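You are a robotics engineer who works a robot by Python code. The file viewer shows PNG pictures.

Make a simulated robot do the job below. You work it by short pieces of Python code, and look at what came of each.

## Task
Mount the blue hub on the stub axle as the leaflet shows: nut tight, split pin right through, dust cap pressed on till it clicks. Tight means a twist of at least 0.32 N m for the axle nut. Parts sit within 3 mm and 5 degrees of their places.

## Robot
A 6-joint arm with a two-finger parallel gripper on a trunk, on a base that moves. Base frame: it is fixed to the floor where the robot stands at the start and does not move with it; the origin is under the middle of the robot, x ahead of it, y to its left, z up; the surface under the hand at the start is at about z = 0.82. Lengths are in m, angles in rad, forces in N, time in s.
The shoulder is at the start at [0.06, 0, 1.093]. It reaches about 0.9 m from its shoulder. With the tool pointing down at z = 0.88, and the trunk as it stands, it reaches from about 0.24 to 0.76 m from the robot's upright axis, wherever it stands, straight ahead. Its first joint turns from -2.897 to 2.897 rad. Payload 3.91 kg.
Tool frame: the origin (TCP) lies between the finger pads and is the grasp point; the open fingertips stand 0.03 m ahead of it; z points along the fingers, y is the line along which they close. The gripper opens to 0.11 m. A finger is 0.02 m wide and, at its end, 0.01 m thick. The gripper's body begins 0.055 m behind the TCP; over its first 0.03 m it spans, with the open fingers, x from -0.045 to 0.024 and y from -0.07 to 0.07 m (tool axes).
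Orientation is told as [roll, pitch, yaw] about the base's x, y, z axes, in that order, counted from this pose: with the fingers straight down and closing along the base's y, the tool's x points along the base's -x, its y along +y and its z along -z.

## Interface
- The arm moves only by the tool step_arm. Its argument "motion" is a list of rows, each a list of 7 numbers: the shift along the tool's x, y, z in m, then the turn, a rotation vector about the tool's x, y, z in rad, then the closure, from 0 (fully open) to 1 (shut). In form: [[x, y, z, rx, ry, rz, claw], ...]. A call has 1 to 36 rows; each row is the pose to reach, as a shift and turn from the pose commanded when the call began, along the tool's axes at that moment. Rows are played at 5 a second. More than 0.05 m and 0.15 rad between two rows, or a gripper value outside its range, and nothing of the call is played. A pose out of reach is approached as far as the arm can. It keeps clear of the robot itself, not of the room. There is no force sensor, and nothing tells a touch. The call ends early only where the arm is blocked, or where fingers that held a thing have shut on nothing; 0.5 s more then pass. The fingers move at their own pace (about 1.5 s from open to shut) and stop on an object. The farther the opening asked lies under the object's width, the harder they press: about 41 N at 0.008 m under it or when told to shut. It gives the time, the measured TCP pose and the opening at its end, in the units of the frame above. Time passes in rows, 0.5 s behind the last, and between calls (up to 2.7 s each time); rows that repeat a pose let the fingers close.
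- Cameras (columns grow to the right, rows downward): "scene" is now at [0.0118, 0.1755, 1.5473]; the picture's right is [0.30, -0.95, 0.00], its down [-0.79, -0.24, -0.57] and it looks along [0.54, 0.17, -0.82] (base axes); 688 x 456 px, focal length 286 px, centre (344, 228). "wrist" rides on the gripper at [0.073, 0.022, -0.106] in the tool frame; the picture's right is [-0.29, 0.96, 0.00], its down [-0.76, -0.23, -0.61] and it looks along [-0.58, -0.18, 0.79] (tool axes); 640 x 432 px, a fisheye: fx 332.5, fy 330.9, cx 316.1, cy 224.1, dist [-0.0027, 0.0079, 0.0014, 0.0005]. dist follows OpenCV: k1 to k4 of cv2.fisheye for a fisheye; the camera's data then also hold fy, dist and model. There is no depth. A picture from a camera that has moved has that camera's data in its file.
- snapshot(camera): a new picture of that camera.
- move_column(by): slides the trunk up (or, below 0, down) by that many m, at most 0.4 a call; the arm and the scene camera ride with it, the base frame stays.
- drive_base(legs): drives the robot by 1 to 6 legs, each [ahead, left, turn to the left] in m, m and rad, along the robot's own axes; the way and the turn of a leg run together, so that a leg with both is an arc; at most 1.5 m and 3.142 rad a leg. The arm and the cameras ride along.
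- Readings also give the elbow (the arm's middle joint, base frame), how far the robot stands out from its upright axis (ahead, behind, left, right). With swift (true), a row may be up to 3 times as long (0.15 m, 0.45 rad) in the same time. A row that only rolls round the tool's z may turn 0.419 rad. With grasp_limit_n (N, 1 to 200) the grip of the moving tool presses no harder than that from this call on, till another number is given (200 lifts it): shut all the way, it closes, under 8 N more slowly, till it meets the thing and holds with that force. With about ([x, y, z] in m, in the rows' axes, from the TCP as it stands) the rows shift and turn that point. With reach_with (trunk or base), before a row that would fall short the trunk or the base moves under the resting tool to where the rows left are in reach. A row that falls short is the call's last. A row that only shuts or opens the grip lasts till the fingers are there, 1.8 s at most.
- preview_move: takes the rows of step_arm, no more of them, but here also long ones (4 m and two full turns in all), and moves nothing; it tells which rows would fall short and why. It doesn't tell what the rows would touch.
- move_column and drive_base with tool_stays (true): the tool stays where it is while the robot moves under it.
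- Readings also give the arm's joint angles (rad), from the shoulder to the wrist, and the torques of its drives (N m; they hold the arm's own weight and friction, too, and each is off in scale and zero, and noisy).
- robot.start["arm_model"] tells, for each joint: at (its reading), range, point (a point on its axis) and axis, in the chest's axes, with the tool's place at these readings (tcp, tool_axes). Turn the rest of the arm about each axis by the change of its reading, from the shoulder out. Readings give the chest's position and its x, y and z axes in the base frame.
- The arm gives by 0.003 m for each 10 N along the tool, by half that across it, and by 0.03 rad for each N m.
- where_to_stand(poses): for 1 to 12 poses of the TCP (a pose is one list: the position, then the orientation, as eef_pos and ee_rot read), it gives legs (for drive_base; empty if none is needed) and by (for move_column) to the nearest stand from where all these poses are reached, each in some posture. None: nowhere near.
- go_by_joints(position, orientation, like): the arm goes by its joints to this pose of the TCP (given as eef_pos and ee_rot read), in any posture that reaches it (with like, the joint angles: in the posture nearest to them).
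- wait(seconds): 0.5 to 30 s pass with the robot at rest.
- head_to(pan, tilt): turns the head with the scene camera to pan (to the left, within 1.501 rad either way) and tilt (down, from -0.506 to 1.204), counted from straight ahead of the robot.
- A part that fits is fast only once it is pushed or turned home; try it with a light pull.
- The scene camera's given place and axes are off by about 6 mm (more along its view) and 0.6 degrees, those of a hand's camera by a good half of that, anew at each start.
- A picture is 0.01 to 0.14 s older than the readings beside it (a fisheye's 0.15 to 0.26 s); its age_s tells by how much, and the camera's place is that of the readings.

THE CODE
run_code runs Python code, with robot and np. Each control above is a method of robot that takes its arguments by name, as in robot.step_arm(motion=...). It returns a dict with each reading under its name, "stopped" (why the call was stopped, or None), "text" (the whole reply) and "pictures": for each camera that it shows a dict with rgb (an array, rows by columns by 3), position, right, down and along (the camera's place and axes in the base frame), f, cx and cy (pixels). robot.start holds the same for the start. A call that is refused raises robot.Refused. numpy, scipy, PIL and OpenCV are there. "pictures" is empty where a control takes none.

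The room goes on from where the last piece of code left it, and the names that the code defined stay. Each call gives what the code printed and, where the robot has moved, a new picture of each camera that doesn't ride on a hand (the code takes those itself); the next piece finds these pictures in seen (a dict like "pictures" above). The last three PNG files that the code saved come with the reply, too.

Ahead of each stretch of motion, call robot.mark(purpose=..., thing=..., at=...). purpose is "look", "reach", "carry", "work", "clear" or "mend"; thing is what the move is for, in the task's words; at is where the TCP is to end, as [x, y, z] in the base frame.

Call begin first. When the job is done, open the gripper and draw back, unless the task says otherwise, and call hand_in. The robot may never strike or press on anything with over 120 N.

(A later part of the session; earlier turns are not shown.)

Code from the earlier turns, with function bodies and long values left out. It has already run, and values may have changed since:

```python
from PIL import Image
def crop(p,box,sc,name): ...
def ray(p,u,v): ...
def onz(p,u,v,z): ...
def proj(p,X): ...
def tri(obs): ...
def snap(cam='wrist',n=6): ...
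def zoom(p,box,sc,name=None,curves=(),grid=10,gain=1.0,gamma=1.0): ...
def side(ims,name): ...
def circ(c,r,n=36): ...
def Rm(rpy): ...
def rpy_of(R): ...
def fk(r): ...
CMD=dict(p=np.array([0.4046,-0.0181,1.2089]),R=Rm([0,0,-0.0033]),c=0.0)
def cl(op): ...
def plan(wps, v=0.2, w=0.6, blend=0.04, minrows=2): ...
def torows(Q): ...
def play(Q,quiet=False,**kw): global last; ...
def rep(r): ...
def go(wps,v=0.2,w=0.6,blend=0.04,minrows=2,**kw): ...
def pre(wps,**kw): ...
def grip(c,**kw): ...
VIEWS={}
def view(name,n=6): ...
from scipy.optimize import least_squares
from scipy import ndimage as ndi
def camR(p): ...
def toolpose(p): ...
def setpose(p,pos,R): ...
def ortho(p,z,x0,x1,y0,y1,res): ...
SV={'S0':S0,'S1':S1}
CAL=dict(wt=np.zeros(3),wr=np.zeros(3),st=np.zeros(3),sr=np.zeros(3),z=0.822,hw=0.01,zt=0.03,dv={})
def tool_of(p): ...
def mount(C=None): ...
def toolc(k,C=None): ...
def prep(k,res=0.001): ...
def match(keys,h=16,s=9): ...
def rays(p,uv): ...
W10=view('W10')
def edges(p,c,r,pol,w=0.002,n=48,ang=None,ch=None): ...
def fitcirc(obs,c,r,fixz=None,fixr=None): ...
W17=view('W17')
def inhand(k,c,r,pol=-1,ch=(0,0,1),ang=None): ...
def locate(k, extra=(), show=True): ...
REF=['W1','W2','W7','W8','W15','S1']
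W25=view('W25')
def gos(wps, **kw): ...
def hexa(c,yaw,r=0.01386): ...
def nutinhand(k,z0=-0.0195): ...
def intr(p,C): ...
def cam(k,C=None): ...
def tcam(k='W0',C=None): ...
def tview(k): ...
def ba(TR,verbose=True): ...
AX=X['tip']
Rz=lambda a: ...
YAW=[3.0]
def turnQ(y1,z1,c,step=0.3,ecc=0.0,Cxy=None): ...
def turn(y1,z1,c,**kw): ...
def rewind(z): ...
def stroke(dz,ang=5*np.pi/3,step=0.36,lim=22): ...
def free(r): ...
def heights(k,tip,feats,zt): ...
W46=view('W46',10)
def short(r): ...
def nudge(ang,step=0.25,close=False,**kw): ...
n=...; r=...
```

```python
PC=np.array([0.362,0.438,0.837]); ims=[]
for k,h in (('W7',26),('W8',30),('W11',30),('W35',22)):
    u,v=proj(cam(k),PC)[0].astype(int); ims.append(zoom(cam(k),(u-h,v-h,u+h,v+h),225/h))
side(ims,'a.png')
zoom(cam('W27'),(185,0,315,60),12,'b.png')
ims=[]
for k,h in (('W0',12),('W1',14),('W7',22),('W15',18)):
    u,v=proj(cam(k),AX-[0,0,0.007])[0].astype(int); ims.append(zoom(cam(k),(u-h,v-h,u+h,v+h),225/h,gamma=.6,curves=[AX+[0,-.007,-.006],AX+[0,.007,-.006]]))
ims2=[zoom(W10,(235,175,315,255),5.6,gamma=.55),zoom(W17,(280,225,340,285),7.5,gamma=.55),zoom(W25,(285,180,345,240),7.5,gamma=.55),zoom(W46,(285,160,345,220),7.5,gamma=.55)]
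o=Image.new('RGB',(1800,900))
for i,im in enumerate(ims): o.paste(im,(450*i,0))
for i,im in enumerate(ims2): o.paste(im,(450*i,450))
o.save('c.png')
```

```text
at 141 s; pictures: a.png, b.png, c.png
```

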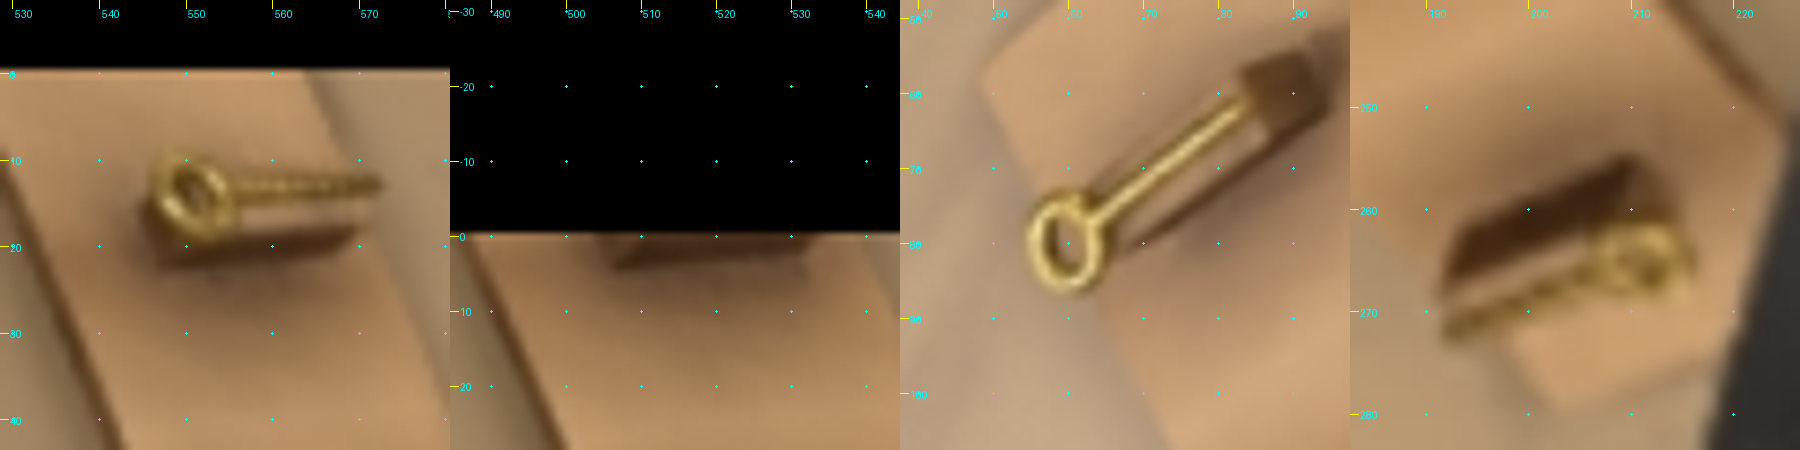

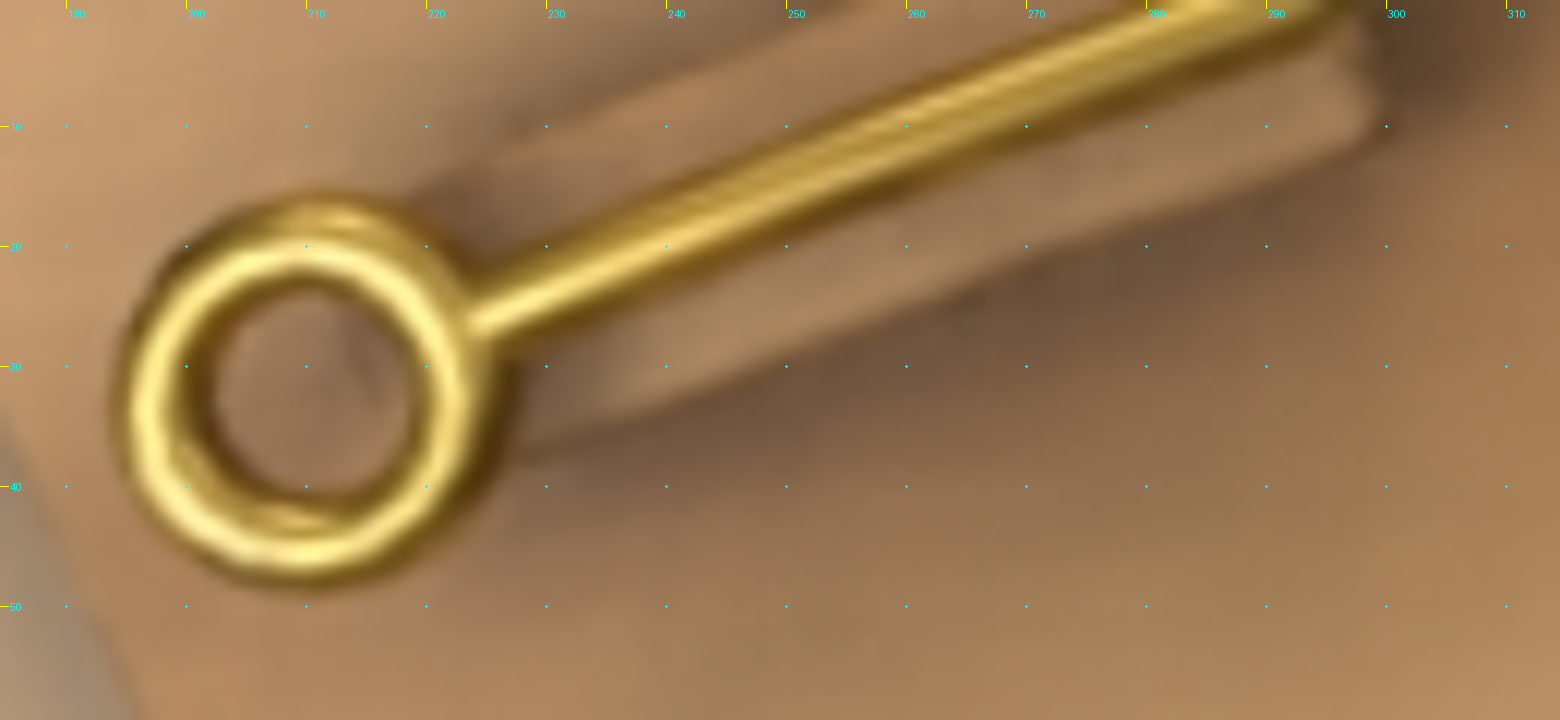

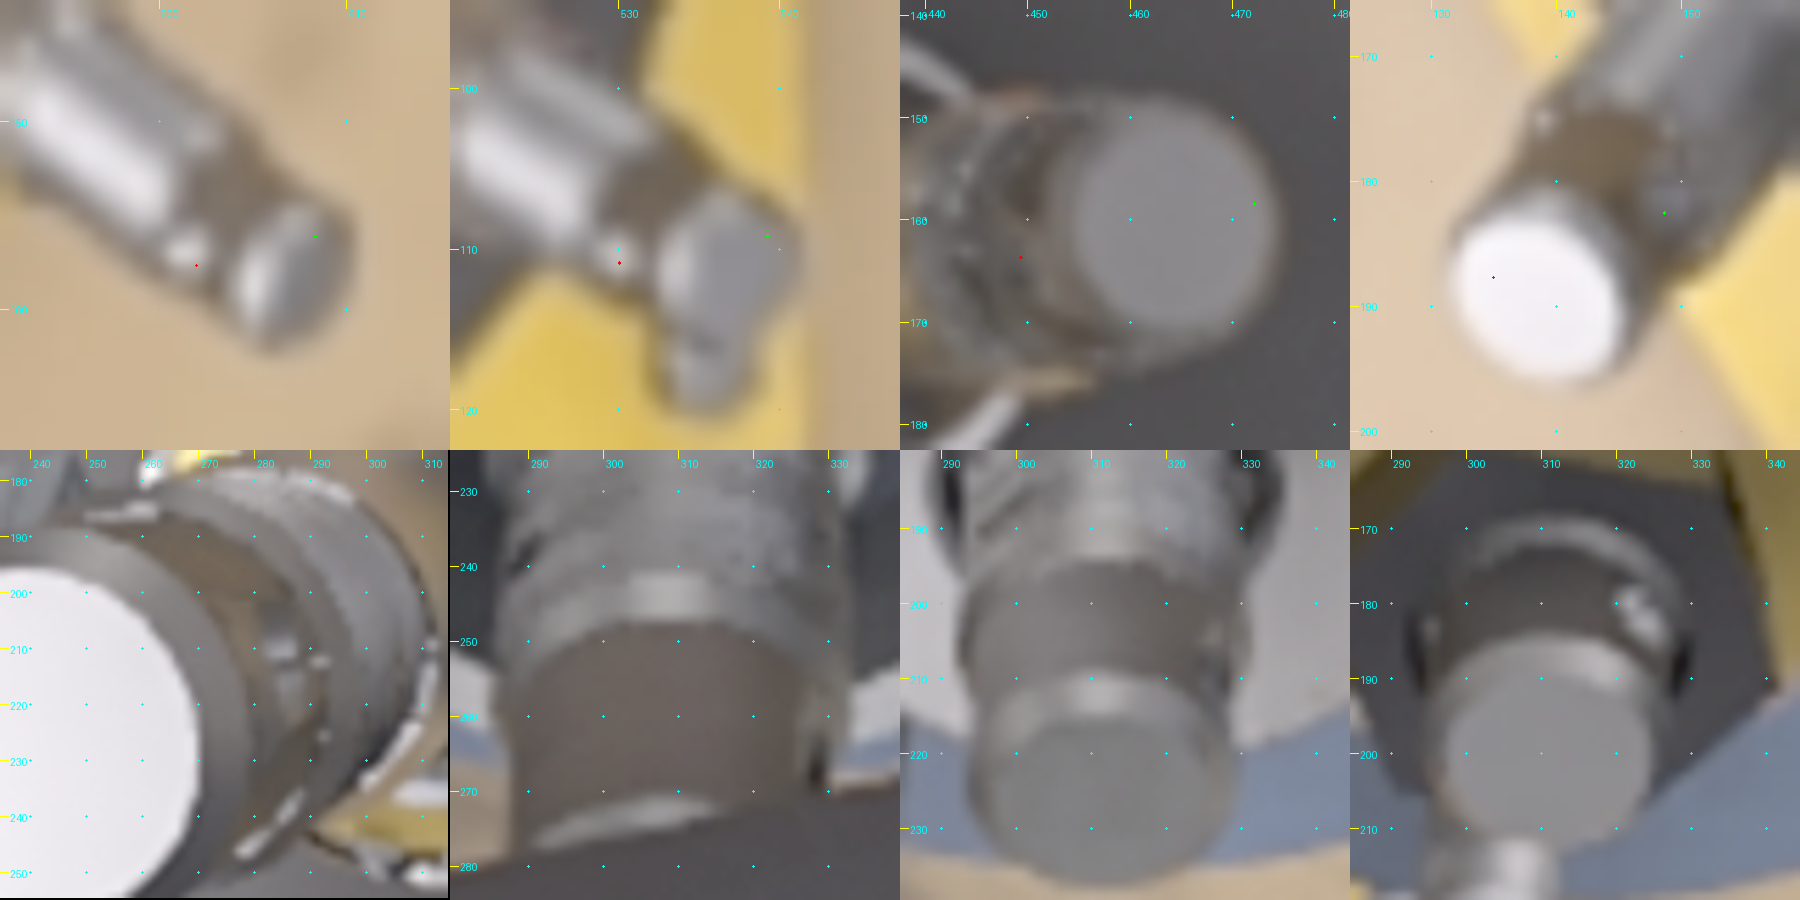

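```python
EYE,_=tri([(cam('W7'),550.8,13.8),(cam('W11'),59.6,79.9),(cam('W35'),211.1,265)]);print('eye',EYE,_)
TIP,_=tri([(cam('W7'),573.3,12.9),(cam('W11'),85,60.3),(cam('W35'),191,272.2)]);print('tip',TIP,_,np.linalg.norm(TIP-EYE),np.degrees(np.arctan2(*(TIP-EYE)[[1,0]])))
p=cam('W27'); z=EYE[2]
e=onz(p,210.6,31.9,z); a=onz(p,280,3.6,z); print(e,np.degrees(np.arctan2(*(a-e)[[1,0]])),'eye od',np.linalg.norm(onz(p,210.6,15,z)-onz(p,210.6,49,z)),'shank',np.linalg.norm(onz(p,249,10.6,z)-onz(p,252,18.2,z)))
print('board',tri([(cam('W11'),156,153),(cam('W35'),137,205.5),(cam('W7'),600.5,104)]))
p=cam('W28')
zoom(p,(130,0,480,190),4,'a.png',grid=10)
```

```text
eye [0.3581 0.4305 0.8408] [array([0.1, 0.3]), array([-0.1, -0.2]), array([0. , 0.1])]
tip [0.3576 0.4659 0.8399] [array([-0.3,  0.2]), array([0.2, 0.1]), array([-0.1,  0.3])] 0.035411191831806306 90.86496522113262
[0.359  0.4308 0.8408] 91.39381181938434 eye od 0.013236907310364338 shank 0.0031213650310654437
board (array([0.4667, 0.4761, 0.8223]), [array([0. , 0.1]), array([-0.6,  0.3]), array([-0.7, -0.1])])
at 141 s; pictures: a.png
```

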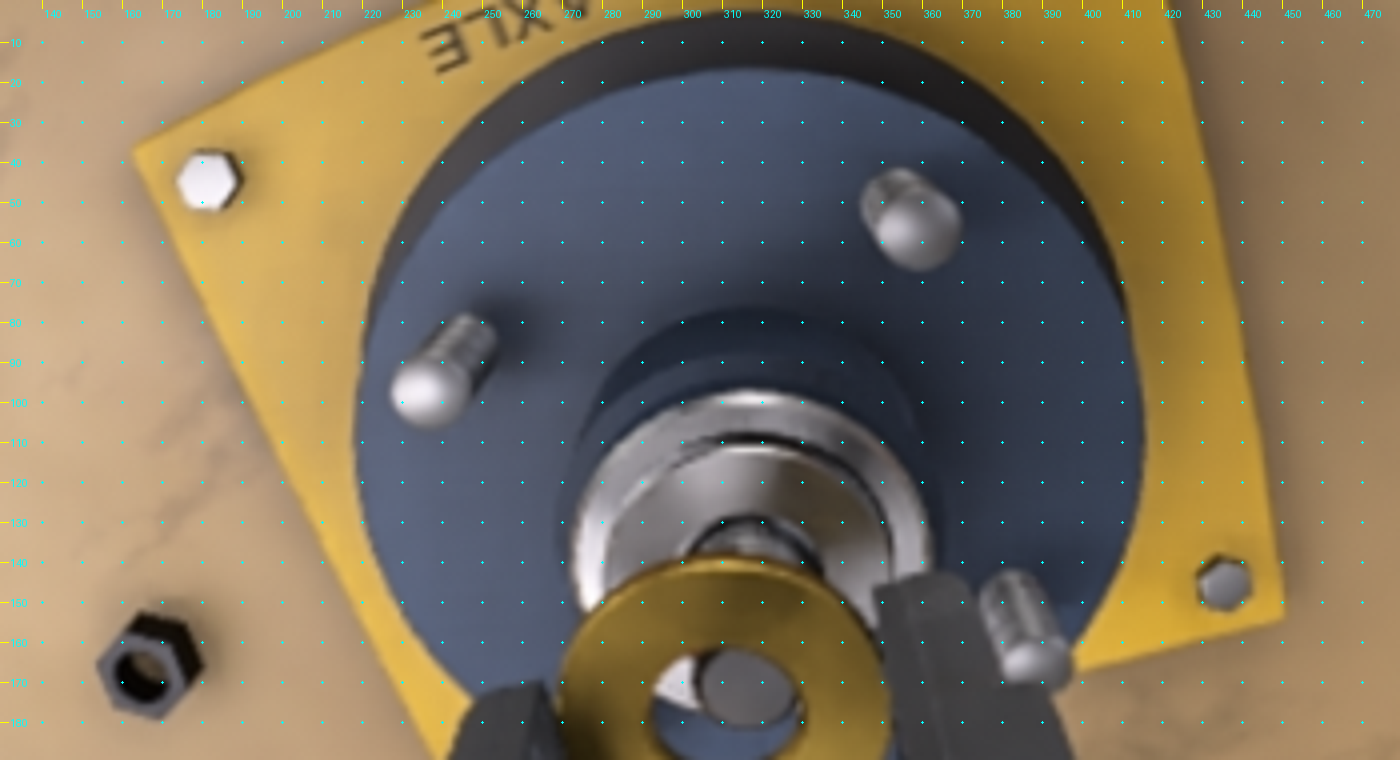

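```python
p=cam('W28'); b1=onz(p,181,44.5,0.8348); b2=onz(p,436,145.5,0.8348); b3=onz(cam('W7'),479.5,66,0.8348); b1b=onz(cam('W7'),303.3,111,0.8348)
print(b1,b1b,b2,b3,'plate dir',np.degrees(np.arctan2(*(b3-b1b)[[1,0]])),(b1+b2)/2)
EYE=np.array([0.3584,0.4306,0.8405]); eT=np.array([-0.0045,0,0.0264]); Rp=Rm([0,-0.35,1.89])
tgp=EYE-Rp@eT; print(tgp)
robot.mark(purpose='clear',thing='axle nut',at=[0.493,0.2287,1.05])
Rr=Rm([0,0,YAW[0]+0.018])
play([(CMD['p'],Rr,cl(0.034)),(CMD['p'],Rr,cl(0.034))],quiet=True); print(last['opening'])
W49=view('W49')
robot.mark(purpose='reach',thing='split pin',at=tgp.tolist())
wp=[([0.493,0.2287,1.025],Rm([0,0,0.15]),None),([0.493,0.2287,1.055],Rm([0,0,0.3]),None),([0.385,0.39,1.02],Rm([0,-0.22,1.3]),None),(tgp+[0,0,0.035],Rp,None)]
pre(wp)
gos(wp,v=0.16,w=0.7,blend=0.035)
W50=view('W50',10); t,R=locate('W50')
zoom(cam('W49'),(255,105,370,225),6,'b.png',gamma=.6)
zoom(cam('W50'),(0,0,640,432),2,'c.png',grid=50)
zoom(cam('W50'),(260,110,370,230),10,'a.png',curves=[EYE,TIP])
```

```text
[0.4116 0.1321 0.8348] [0.4116 0.1319 0.8348] [0.5741 0.3244 0.8348] [0.4068 0.3192 0.8348] plate dir 91.48722874873917 [0.4928 0.2282 0.8348]
[0.3626 0.418  0.8638]
0.0339
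18 every row is in reach
t 145.0 cmd [0.3626 0.418  0.8988] [ 0.   -0.35  1.89] 
  eef-cmd mm [-0.2  2.2 -0.3] fk-cmd [-0.2  2.2  0.6] rot [0.004, -0.349, 1.886] fkrot [ 0.0017 -0.3475  1.8885] open 0.0339 
  q [-0.742, 0.628, 0.0, 2.047, 0.806, 0.447, -1.881] tau [0.48, -13.56, 0.08, -2.39, 0.2, 0.02, -0.07] chest [0.0924, 0.1431, 1.0936]
W50 n 12 med 0.22 tcp [0.3639 0.4182 0.8985] -cmd [ 1.4  0.2 -0.3] rpy [ 0.0027 -0.3472  1.8857] sd [0.29 0.3  0.28]
at 145 s; pictures: scene, b.png, c.png, a.png
```

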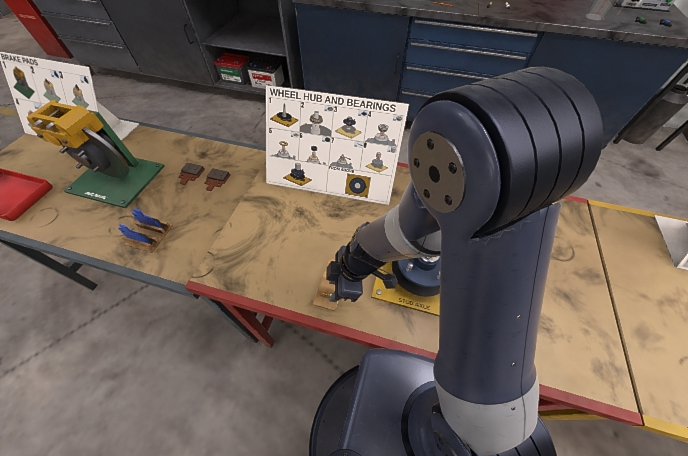

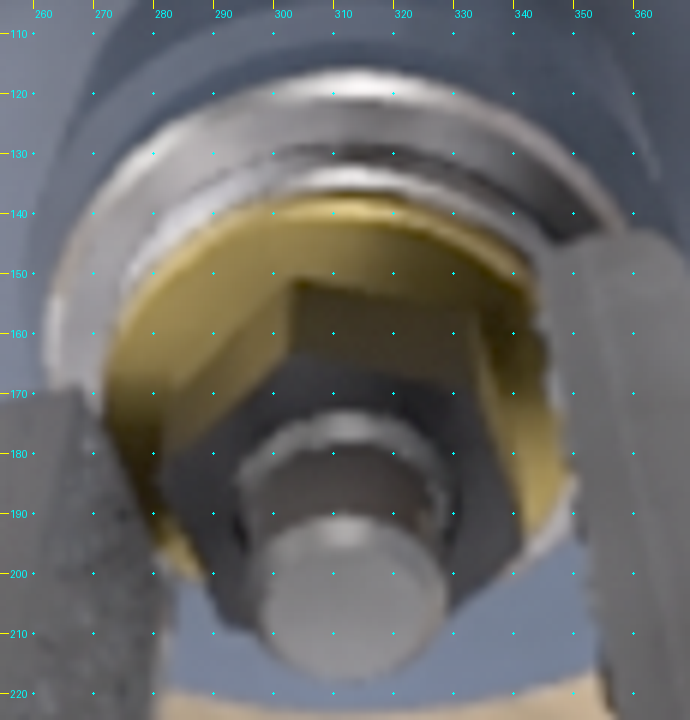

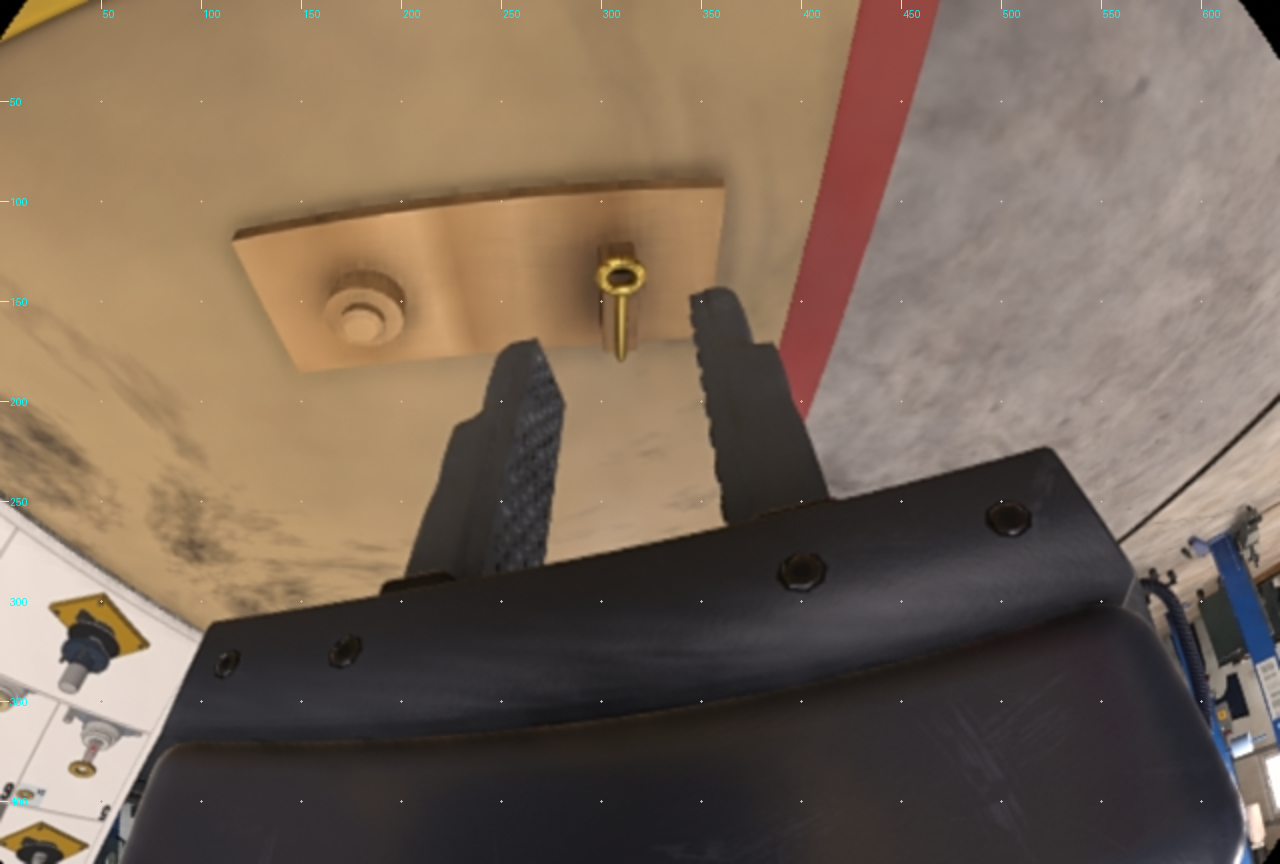

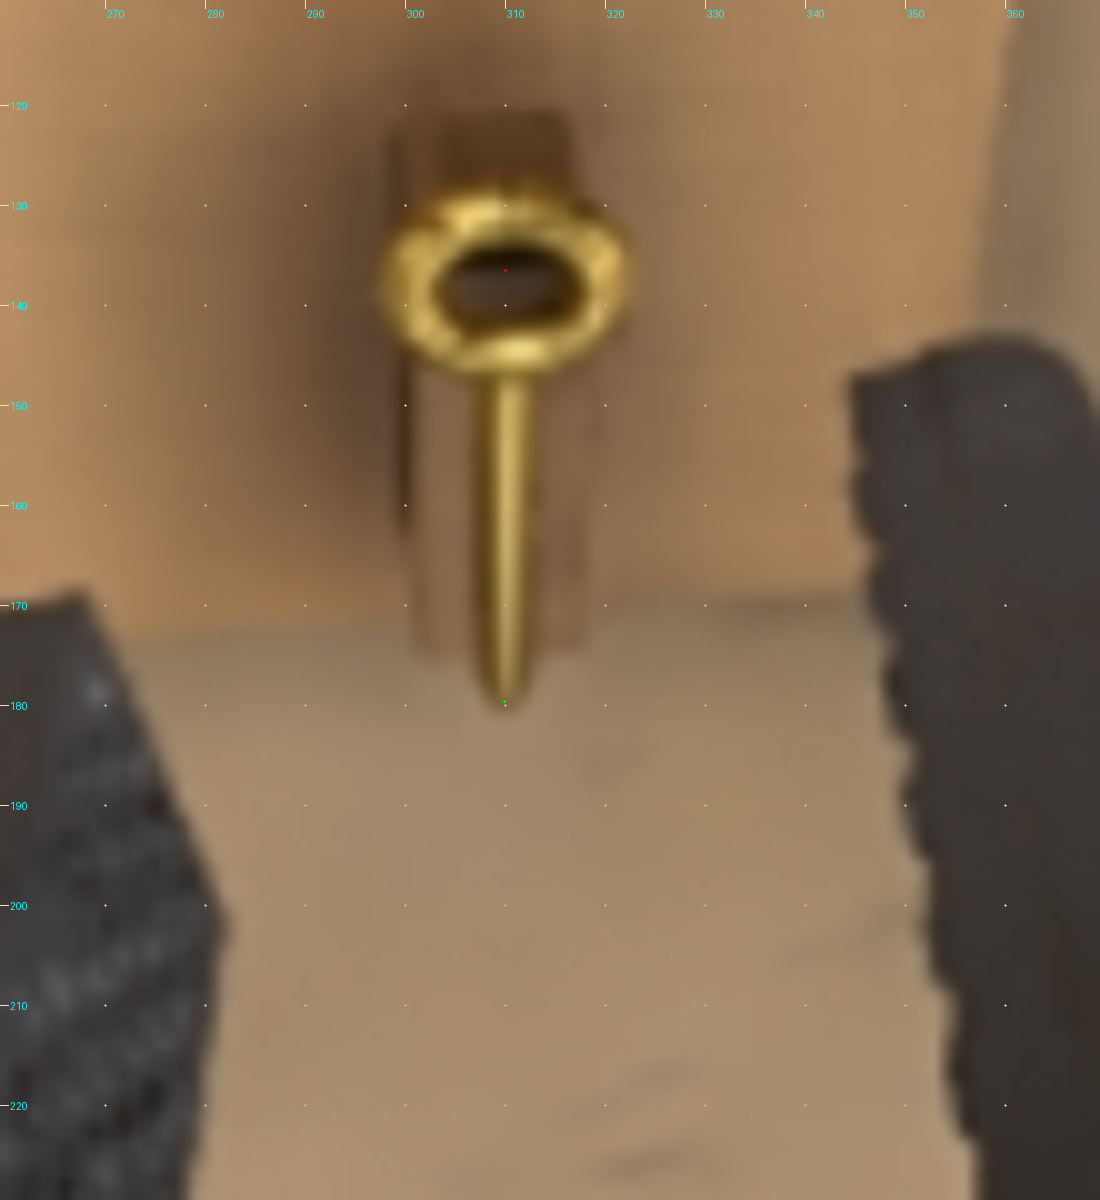

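```python
EYE,_=tri([(cam('W7'),550.8,13.8),(cam('W11'),59.6,79.9),(cam('W35'),211.1,265),(cam('W50'),310.1,137.7),(cam('W50'),310.1,137.7)]);print('eye',EYE,_)
tgp=EYE-Rp@eT+[-0.0003,-0.0003,0.0003]
gos([(tgp,Rp,cl(0.028))],v=0.05)
W51=view('W51',10); t,R=locate('W51'); print(R.T@(EYE-t))
zoom(cam('W51'),(260,140,370,265),9,'a.png',curves=[EYE,TIP,t+R@eT])
```

```text
eye [0.3583 0.4306 0.841 ] [array([0.3, 0.3]), array([-0.2, -0. ]), array([-0.2,  0.2]), array([ 0.3, -0.5]), array([ 0.3, -0.5])]
t 146.8 cmd [0.3621 0.4177 0.8646] [-0.   -0.35  1.89] 
  eef-cmd mm [ 0.5  1.  -0.4] fk-cmd [-0.2  0.2  1.2] rot [0.004, -0.347, 1.886] fkrot [ 0.0025 -0.3463  1.8881] open 0.0279 
  q [-0.738, 0.735, 0.0, 2.046, 0.99, 0.382, -2.086] tau [0.04, -14.53, -0.01, -1.64, 0.13, 0.05, -0.08] chest [0.0924, 0.1431, 1.0936]
W51 n 7 med 0.09 tcp [0.3627 0.4163 0.8649] -cmd [ 0.6 -1.4  0.3] rpy [ 0.0029 -0.3456  1.8865] sd [0.33 0.36 0.3 ]
[-0.006  -0.0003  0.0275]
at 147 s; pictures: scene, a.png
```

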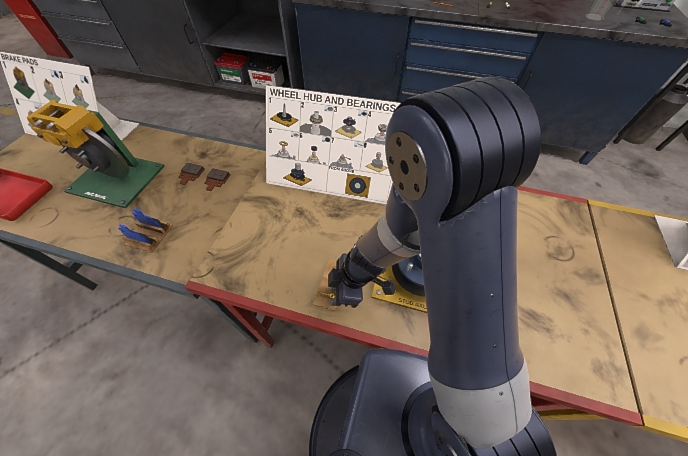

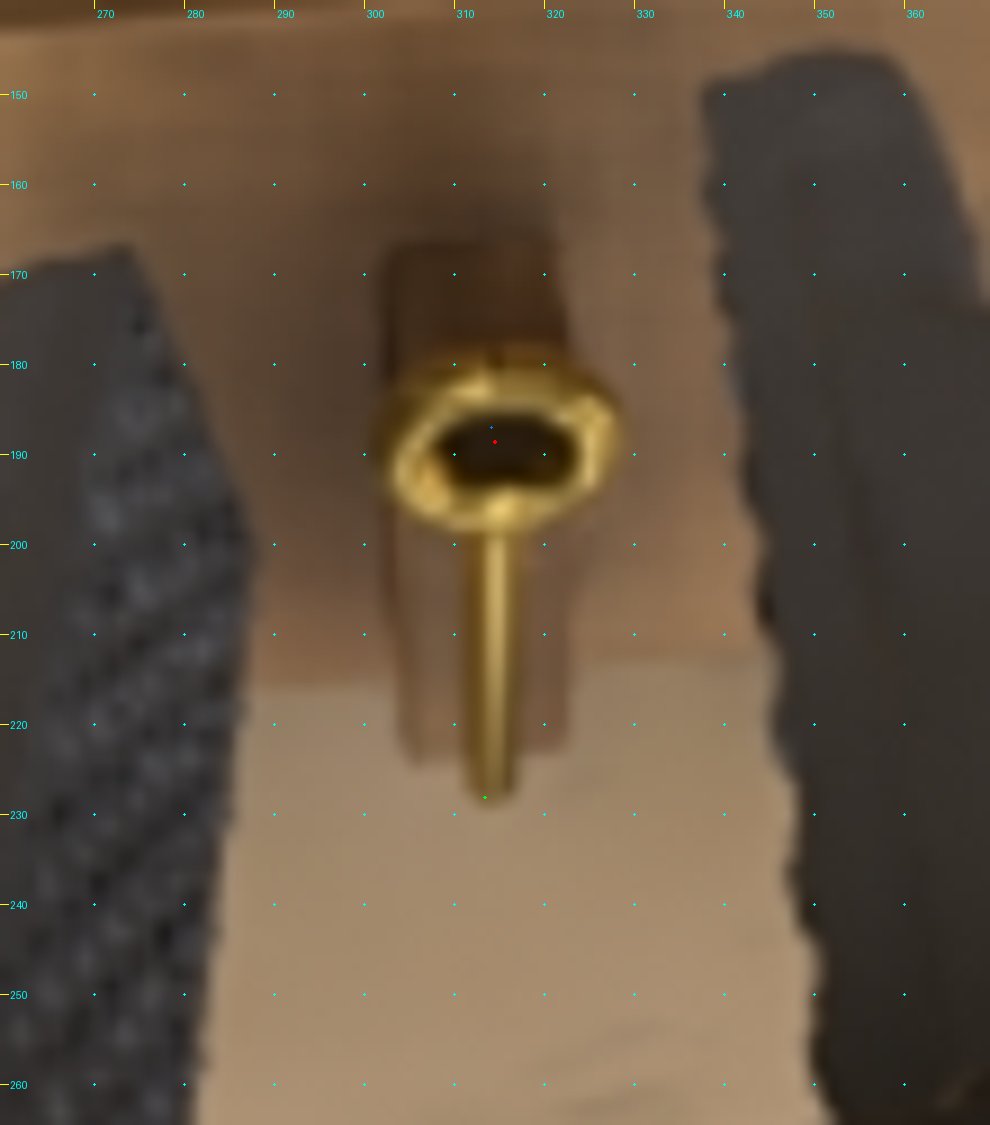

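```python
tg=CMD['p']+Rp@[-0.0005,0,0.0011]
r=play([(tg,Rp,cl(0.022)),(tg,Rp,cl(0.018)),(tg,Rp,1.0),(tg,Rp,1.0)],grasp_limit_n=25)
W52=view('W52',10); t,R=locate('W52'); print(R.T@(EYE-t))
zoom(cam('W52'),(260,140,370,265),9,'a.png',curves=[EYE,TIP,t+R@eT])
```

```text
t 148.4 cmd [0.3619 0.4185 0.8637] [-0.   -0.35  1.89] 
  eef-cmd mm [ 1.2  0.3 -0.2] fk-cmd [1.2 0.2 1.5] rot [-0.002, -0.348, 1.886] fkrot [-0.0034 -0.3498  1.8886] open 0.0116 
  q [-0.738, 0.738, 0.0, 2.046, 1.012, 0.377, -2.108] tau [-1.61, -13.85, -0.07, -0.95, -0.04, 0.97, -0.13] chest [0.0927, 0.143, 1.0937]
W52 n 6 med 0.2 tcp [0.3642 0.417  0.8627] -cmd [ 2.4 -1.5 -1. ] rpy [-0.002  -0.3491  1.8864] sd [0.55 0.57 0.45]
[-0.0065  0.0015  0.0254]
at 148 s; pictures: scene, a.png
```

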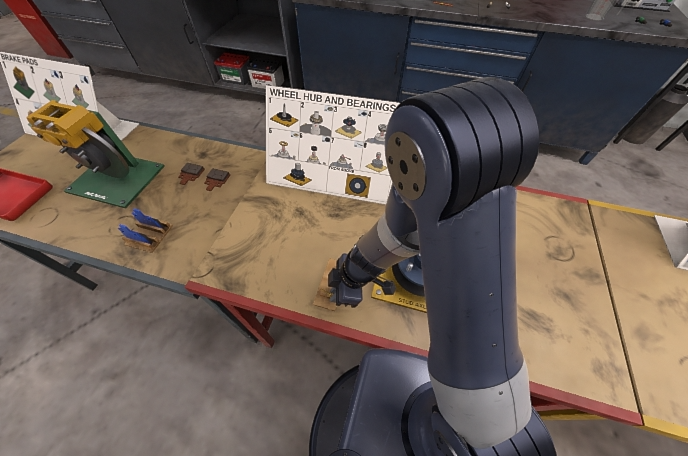

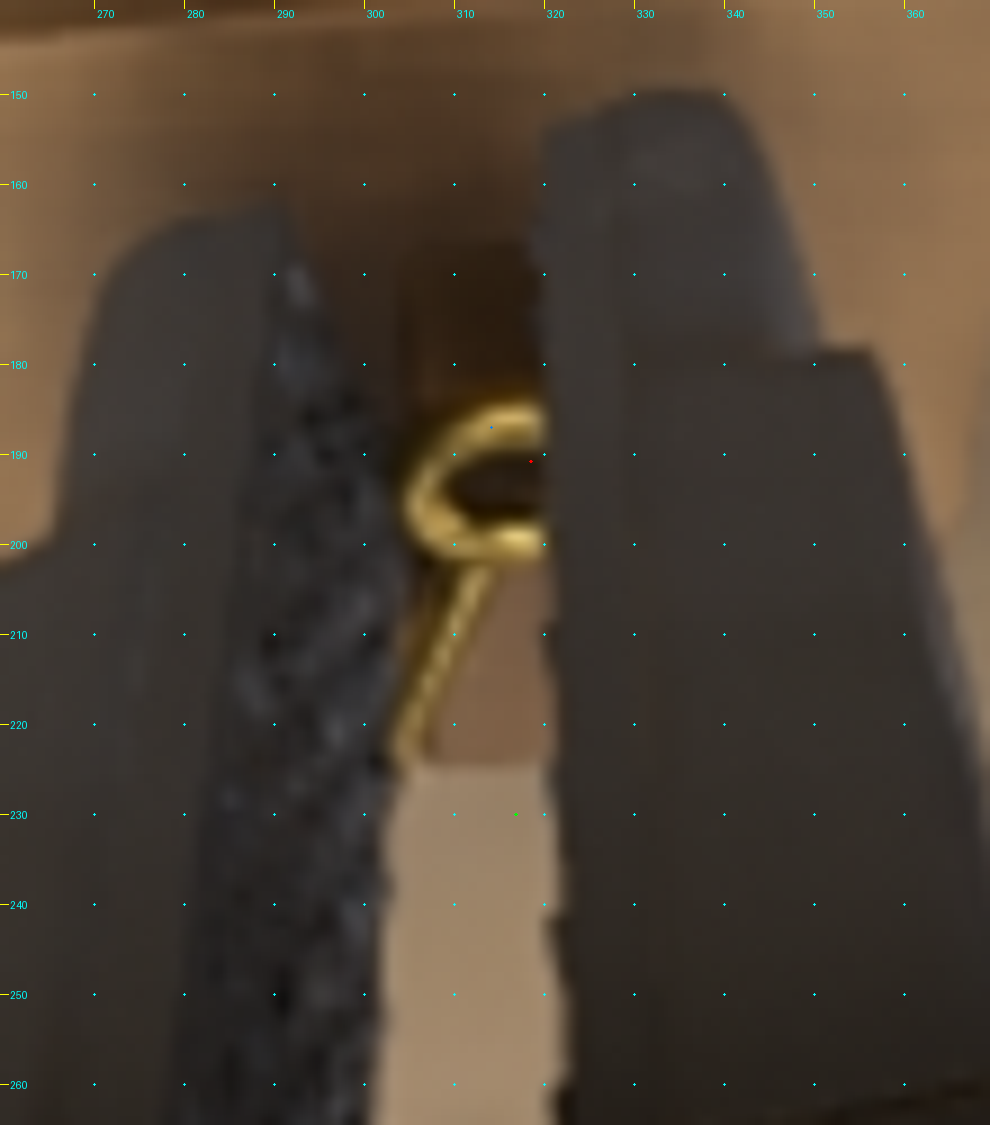

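```python
def shank(k,vs=np.arange(203,222,1.0),u0=312.3,sl=-0.4):
    g=VIEWS[k]['rgb'].astype(float); y=g[...,1]-g[...,2]*1.0+0.3*g[...,1]; pts=[]
    for v in vs:
        us=np.arange(-3,3.01,.1)+u0+sl*(v-203); val=ndi.map_coordinates(y,[np.full(len(us),v),us],order=3); pts.append((us[val.argmax()],v))
    pts=np.array(pts); return np.polyfit(pts[:,1]-203,pts[:,0],1)
l52=shank('W52'); l51=shank('W51',u0=314.5,sl=0); print(l51,l52)
for k,l in (('W51',l51),('W52',l52)):
    p=cam(k); a=onz(p,l[1],203,0.842); b_=onz(p,l[1]+l[0]*19,222,0.842); print(k,a,b_,np.degrees(np.arctan2(*(b_-a)[[1,0]])))
p=cam('W52'); t,R=toolc('W52'); e=onz(p,315.2,192.8,0.841); print(e,R.T@(e-t))
d=(b_-a)/np.linalg.norm(b_-a); 
zoom(p,(285,175,335,240),16,'a.png',curves=[circ(e,.005,24),e+d*np.arange(.006,.0356,.002)[:,None]],gamma=.6)
```

```text
[ -0.0163 314.7626] [ -0.4347 312.8547]
W51 [0.3579 0.4403 0.842 ] [0.3575 0.4568 0.842 ] 91.4279142805869
W52 [0.3607 0.4384 0.842 ] [0.3645 0.4541 0.842 ] 76.5351645370239
[0.3597 0.432  0.841 ] [-0.0073 -0.0003  0.0258]
at 148 s; pictures: a.png
```

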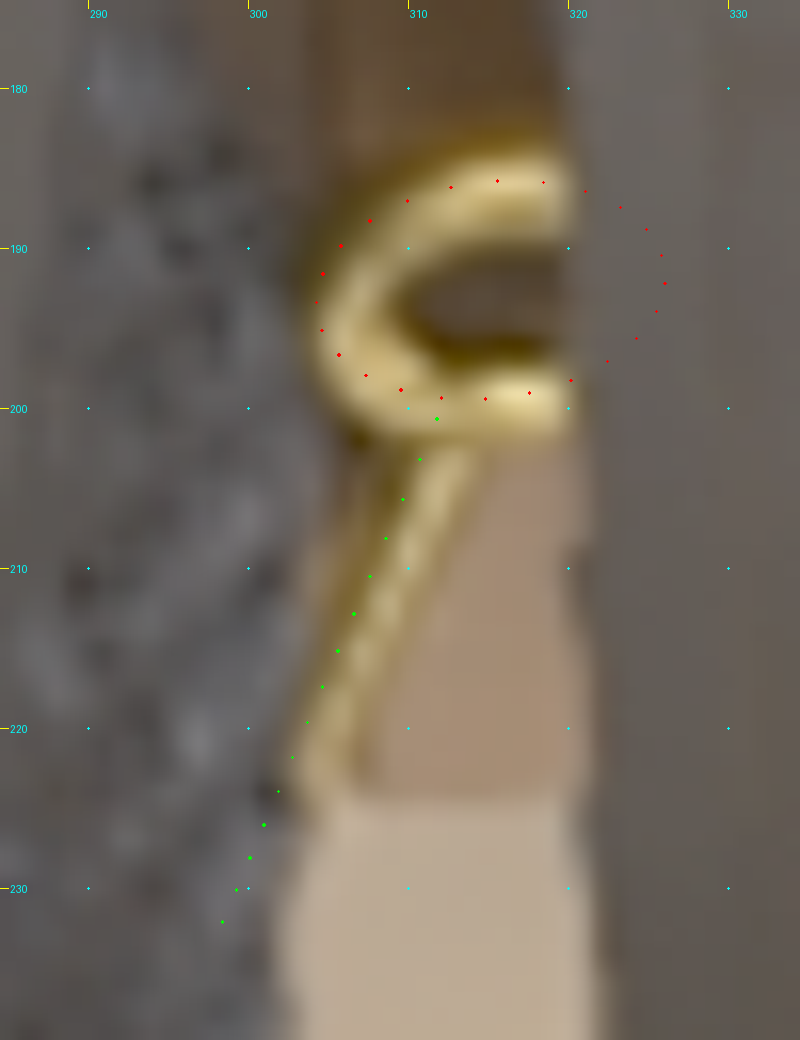

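```python
HD=np.radians(91.45); hd=np.array([np.cos(HD),np.sin(HD),0]); HOLE=np.array([0.4933,0.2283,0.975])
eT=np.array([-0.0073,0,0.0258]); SK=np.radians(30.5); Ri=Rm([0,-0.35,HD+SK])
pre_p=HOLE-hd*(0.007+0.0356+0.008)-Ri@eT; end_p=HOLE-hd*0.014-Ri@eT; print(pre_p,end_p)
robot.mark(purpose='carry',thing='split pin',at=end_p.tolist())
gos([(CMD['p']+[0.0008,0,0.03],Rp,None)],v=0.06)
W53=view('W53',10); print(shank('W53'))
side([zoom(cam(k),(285,175,335,240),12,gamma=.6) for k in('W52','W53')],'b.png')
l=shank('W53')
if last['opening']>0.0105 and abs(l[0]-l52[0])<0.12:
    wp=[(CMD['p']+[0,0,0.12],Rp,None),([0.42,0.28,1.075],Rm([0,-0.35,2.0]),None),(pre_p+[0,0,0.068],Ri,None)]
    pre(wp); gos(wp,v=0.15,blend=0.05)
    W54=view('W54',12); t,R=locate('W54')
    u,v=proj(cam('W54'),HOLE)[0].astype(int)
    zoom(cam('W54'),(u-30,v-30,u+30,v+30),16,'a.png',gamma=.7,curves=[HOLE-hd*.007,circ(AX,.0056,12)])
    zoom(cam('W54'),(200,60,420,260),5,'c.png',gamma=.7,grid=20)
```

```text
[0.5029 0.1644 0.9967] [0.502  0.201  0.9967]
t 150.0 cmd [0.3627 0.4185 0.8937] [-0.   -0.35  1.89] 
  eef-cmd mm [ 0.8 -0.4 -0.8] fk-cmd [-0.   0.7  0.5] rot [0.0, -0.349, 1.892] fkrot [-0.0002 -0.3496  1.8913] open 0.0116 
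  q [-0.738, 0.644, 0.0, 2.049, 0.838, 0.436, -1.922] tau [0.4, -13.79, 0.09, -2.46, 0.07, 0.13, -0.01] chest [0.0923, 0.1431, 1.0936]
[ -0.4374 312.91  ]
13 every row is in reach
t 153.8 cmd [0.5029 0.1644 1.0647] [-0.     -0.35    2.1284] 
  eef-cmd mm [ 0.2 -1.8 -1.4] fk-cmd [ 0.4 -0.6  0.6] rot [0.006, -0.352, 2.123] fkrot [ 0.0037 -0.3499  2.1246] open 0.0116 
  q [0.093, 0.382, 0.0, 1.679, 0.284, 1.311, -2.327] tau [0.66, -12.31, 0.07, -5.91, 0.25, 0.21, -0.08] chest [0.0925, 0.1424, 1.0936]
W54 n 23 med 0.09 tcp [0.503  0.1631 1.064 ] -cmd [ 0.1 -1.3 -0.7] rpy [ 0.0037 -0.3507  2.1257] sd [0.47 0.48 0.49]
at 154 s; pictures: scene, b.png, a.png, c.png
```

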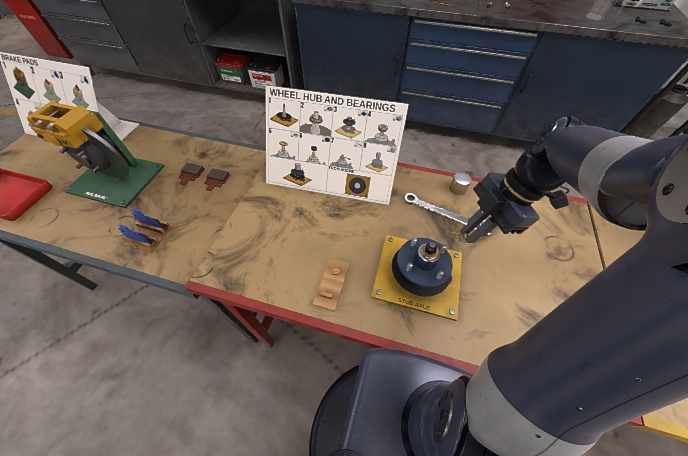

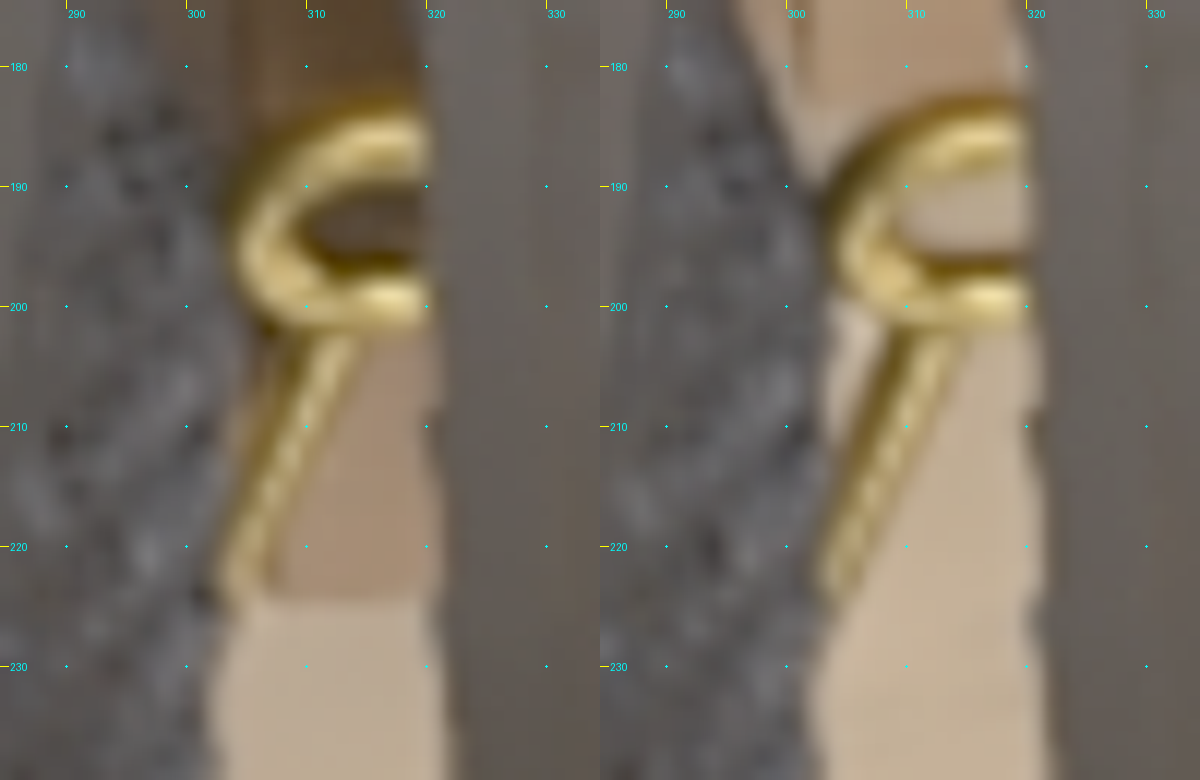

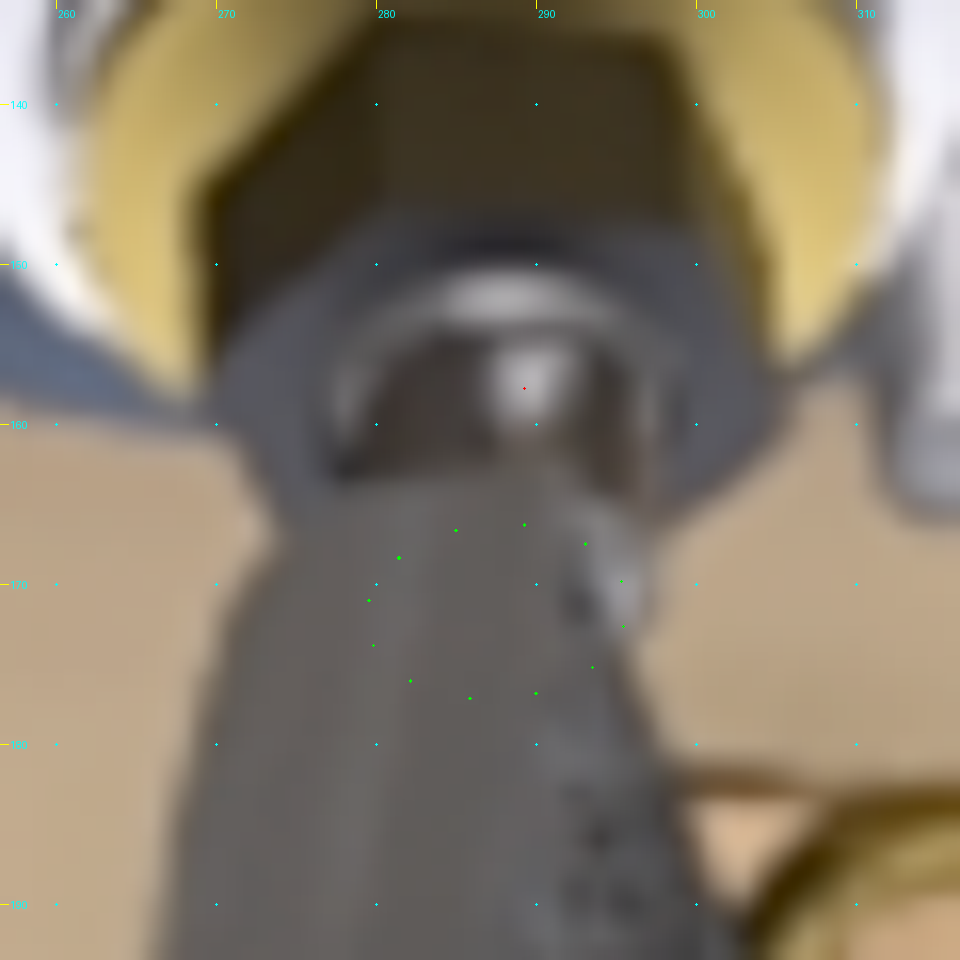

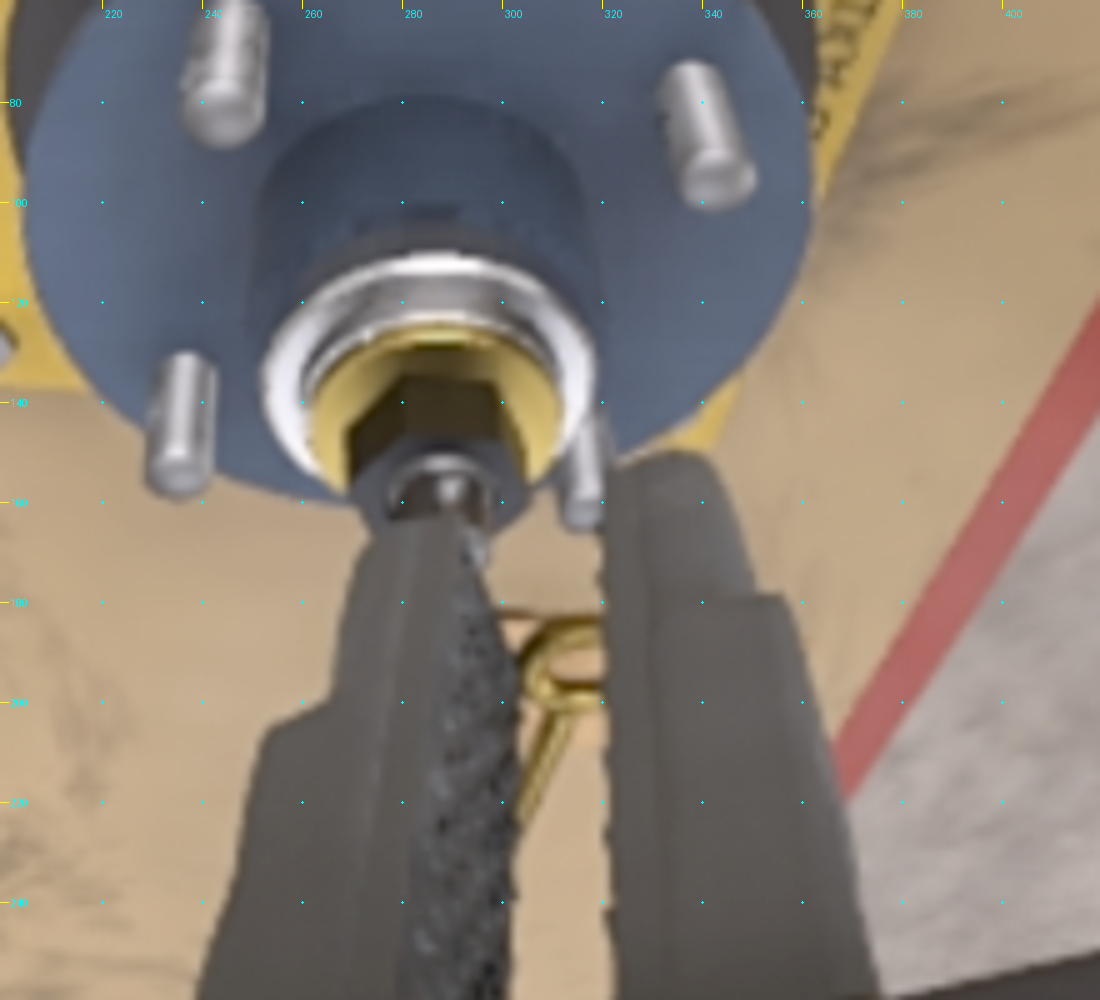

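```python
S5=snap('scene',12); SV['S5']=S5
def locate_scene(k):
    TRk=[t for t in match(REF+[k]) if any(o[0]==k for o in t)]
    cams={q:cam(q) for q in REF}; P=[];UV=[]
    for t in TRk:
        o=[o for o in t if o[0]!=k]; P.append(np.mean([onz(cams[a],u,v,CAL['z']) for a,u,v in o],0)); UV.append([o[1:] for o in t if o[0]==k][0])
    P=np.array(P);UV=np.array(UV)
    def res(x):
        CAL['dv'][k]=x; e=(proj(cam(k),P)-UV)/.2; n=np.linalg.norm(e,axis=1)+1e-9
        return np.r_[(e*(np.sqrt(2*np.log1p(n*n/2))/n)[:,None]).ravel(),x[:3]/.0007,x[3:]/.0015]
    CAL['dv'][k]=least_squares(res,np.zeros(6),x_scale=1e-3).x; print(k,len(P),np.median(np.linalg.norm(proj(cam(k),P)-UV,axis=1)))
locate_scene('S5')
def shank2(k,vs=np.arange(204,213,1.0)):
    g=VIEWS[k]['rgb'].astype(float); y=g[...,2]; pts=[]
    for v in vs:
        us=np.arange(-5,5.01,.1)+311.4-0.43*(v-203); val=ndi.map_coordinates(y,[np.full(len(us),v),us],order=3); d=np.gradient(val)
        pts.append((us[d[:50].argmin()],us[60+d[60:].argmax()],v))
    return np.array(pts)
e53=shank2('W53'); print(e53.T)
def pinT(sk,pit=0.0,e=None):
    d=Rm([0,-0.349,0]).T@np.array([np.cos(sk)*np.cos(pit),-np.sin(sk)*np.cos(pit),np.sin(pit)]); return d
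t,R=toolc('W54'); ss=np.array([0,.007,.012,.017,.022,.027,.0356])
eT=np.array([-0.0071,0.0,0.0258])
for sk in (29,30,31,32):
    uv=proj(tcam(),eT+ss[:,None]*pinT(np.radians(sk))); print(sk,uv[0],np.interp([204,208,212,222],uv[:,1],uv[:,0]))
print((e53[:,0]+e53[:,1])/2)
pw=t+(eT+ss[:,None]*pinT(SK))@R.T
side([zoom(cam('S5'),(440,220,480,250),24,curves=[pw]),zoom(cam('W54'),(290,178,330,235),14,curves=[pw,circ(pw[0],.005,16)])],'a.png')
```

```text
S5 88 0.04291446350222798
[[307.77 306.74 306.61 306.48 306.05 305.12 305.19 305.16 305.13]
 [315.47 311.54 311.11 313.88 313.75 309.82 309.39 312.46 308.53]
 [204.   205.   206.   207.   208.   209.   210.   211.   212.  ]]
29 [315.7601 192.2872] [311.5566 310.1232 308.6918 305.1184]
30 [315.7601 192.2872] [311.2312 309.6869 308.1447 304.2949]
31 [315.7601 192.2872] [310.9045 309.2488 307.5954 303.4682]
32 [315.7601 192.2872] [310.5762 308.8087 307.0436 302.6377]
[311.62 309.14 308.86 310.18 309.9  307.47 307.29 308.81 306.83]
at 154 s; pictures: a.png
```

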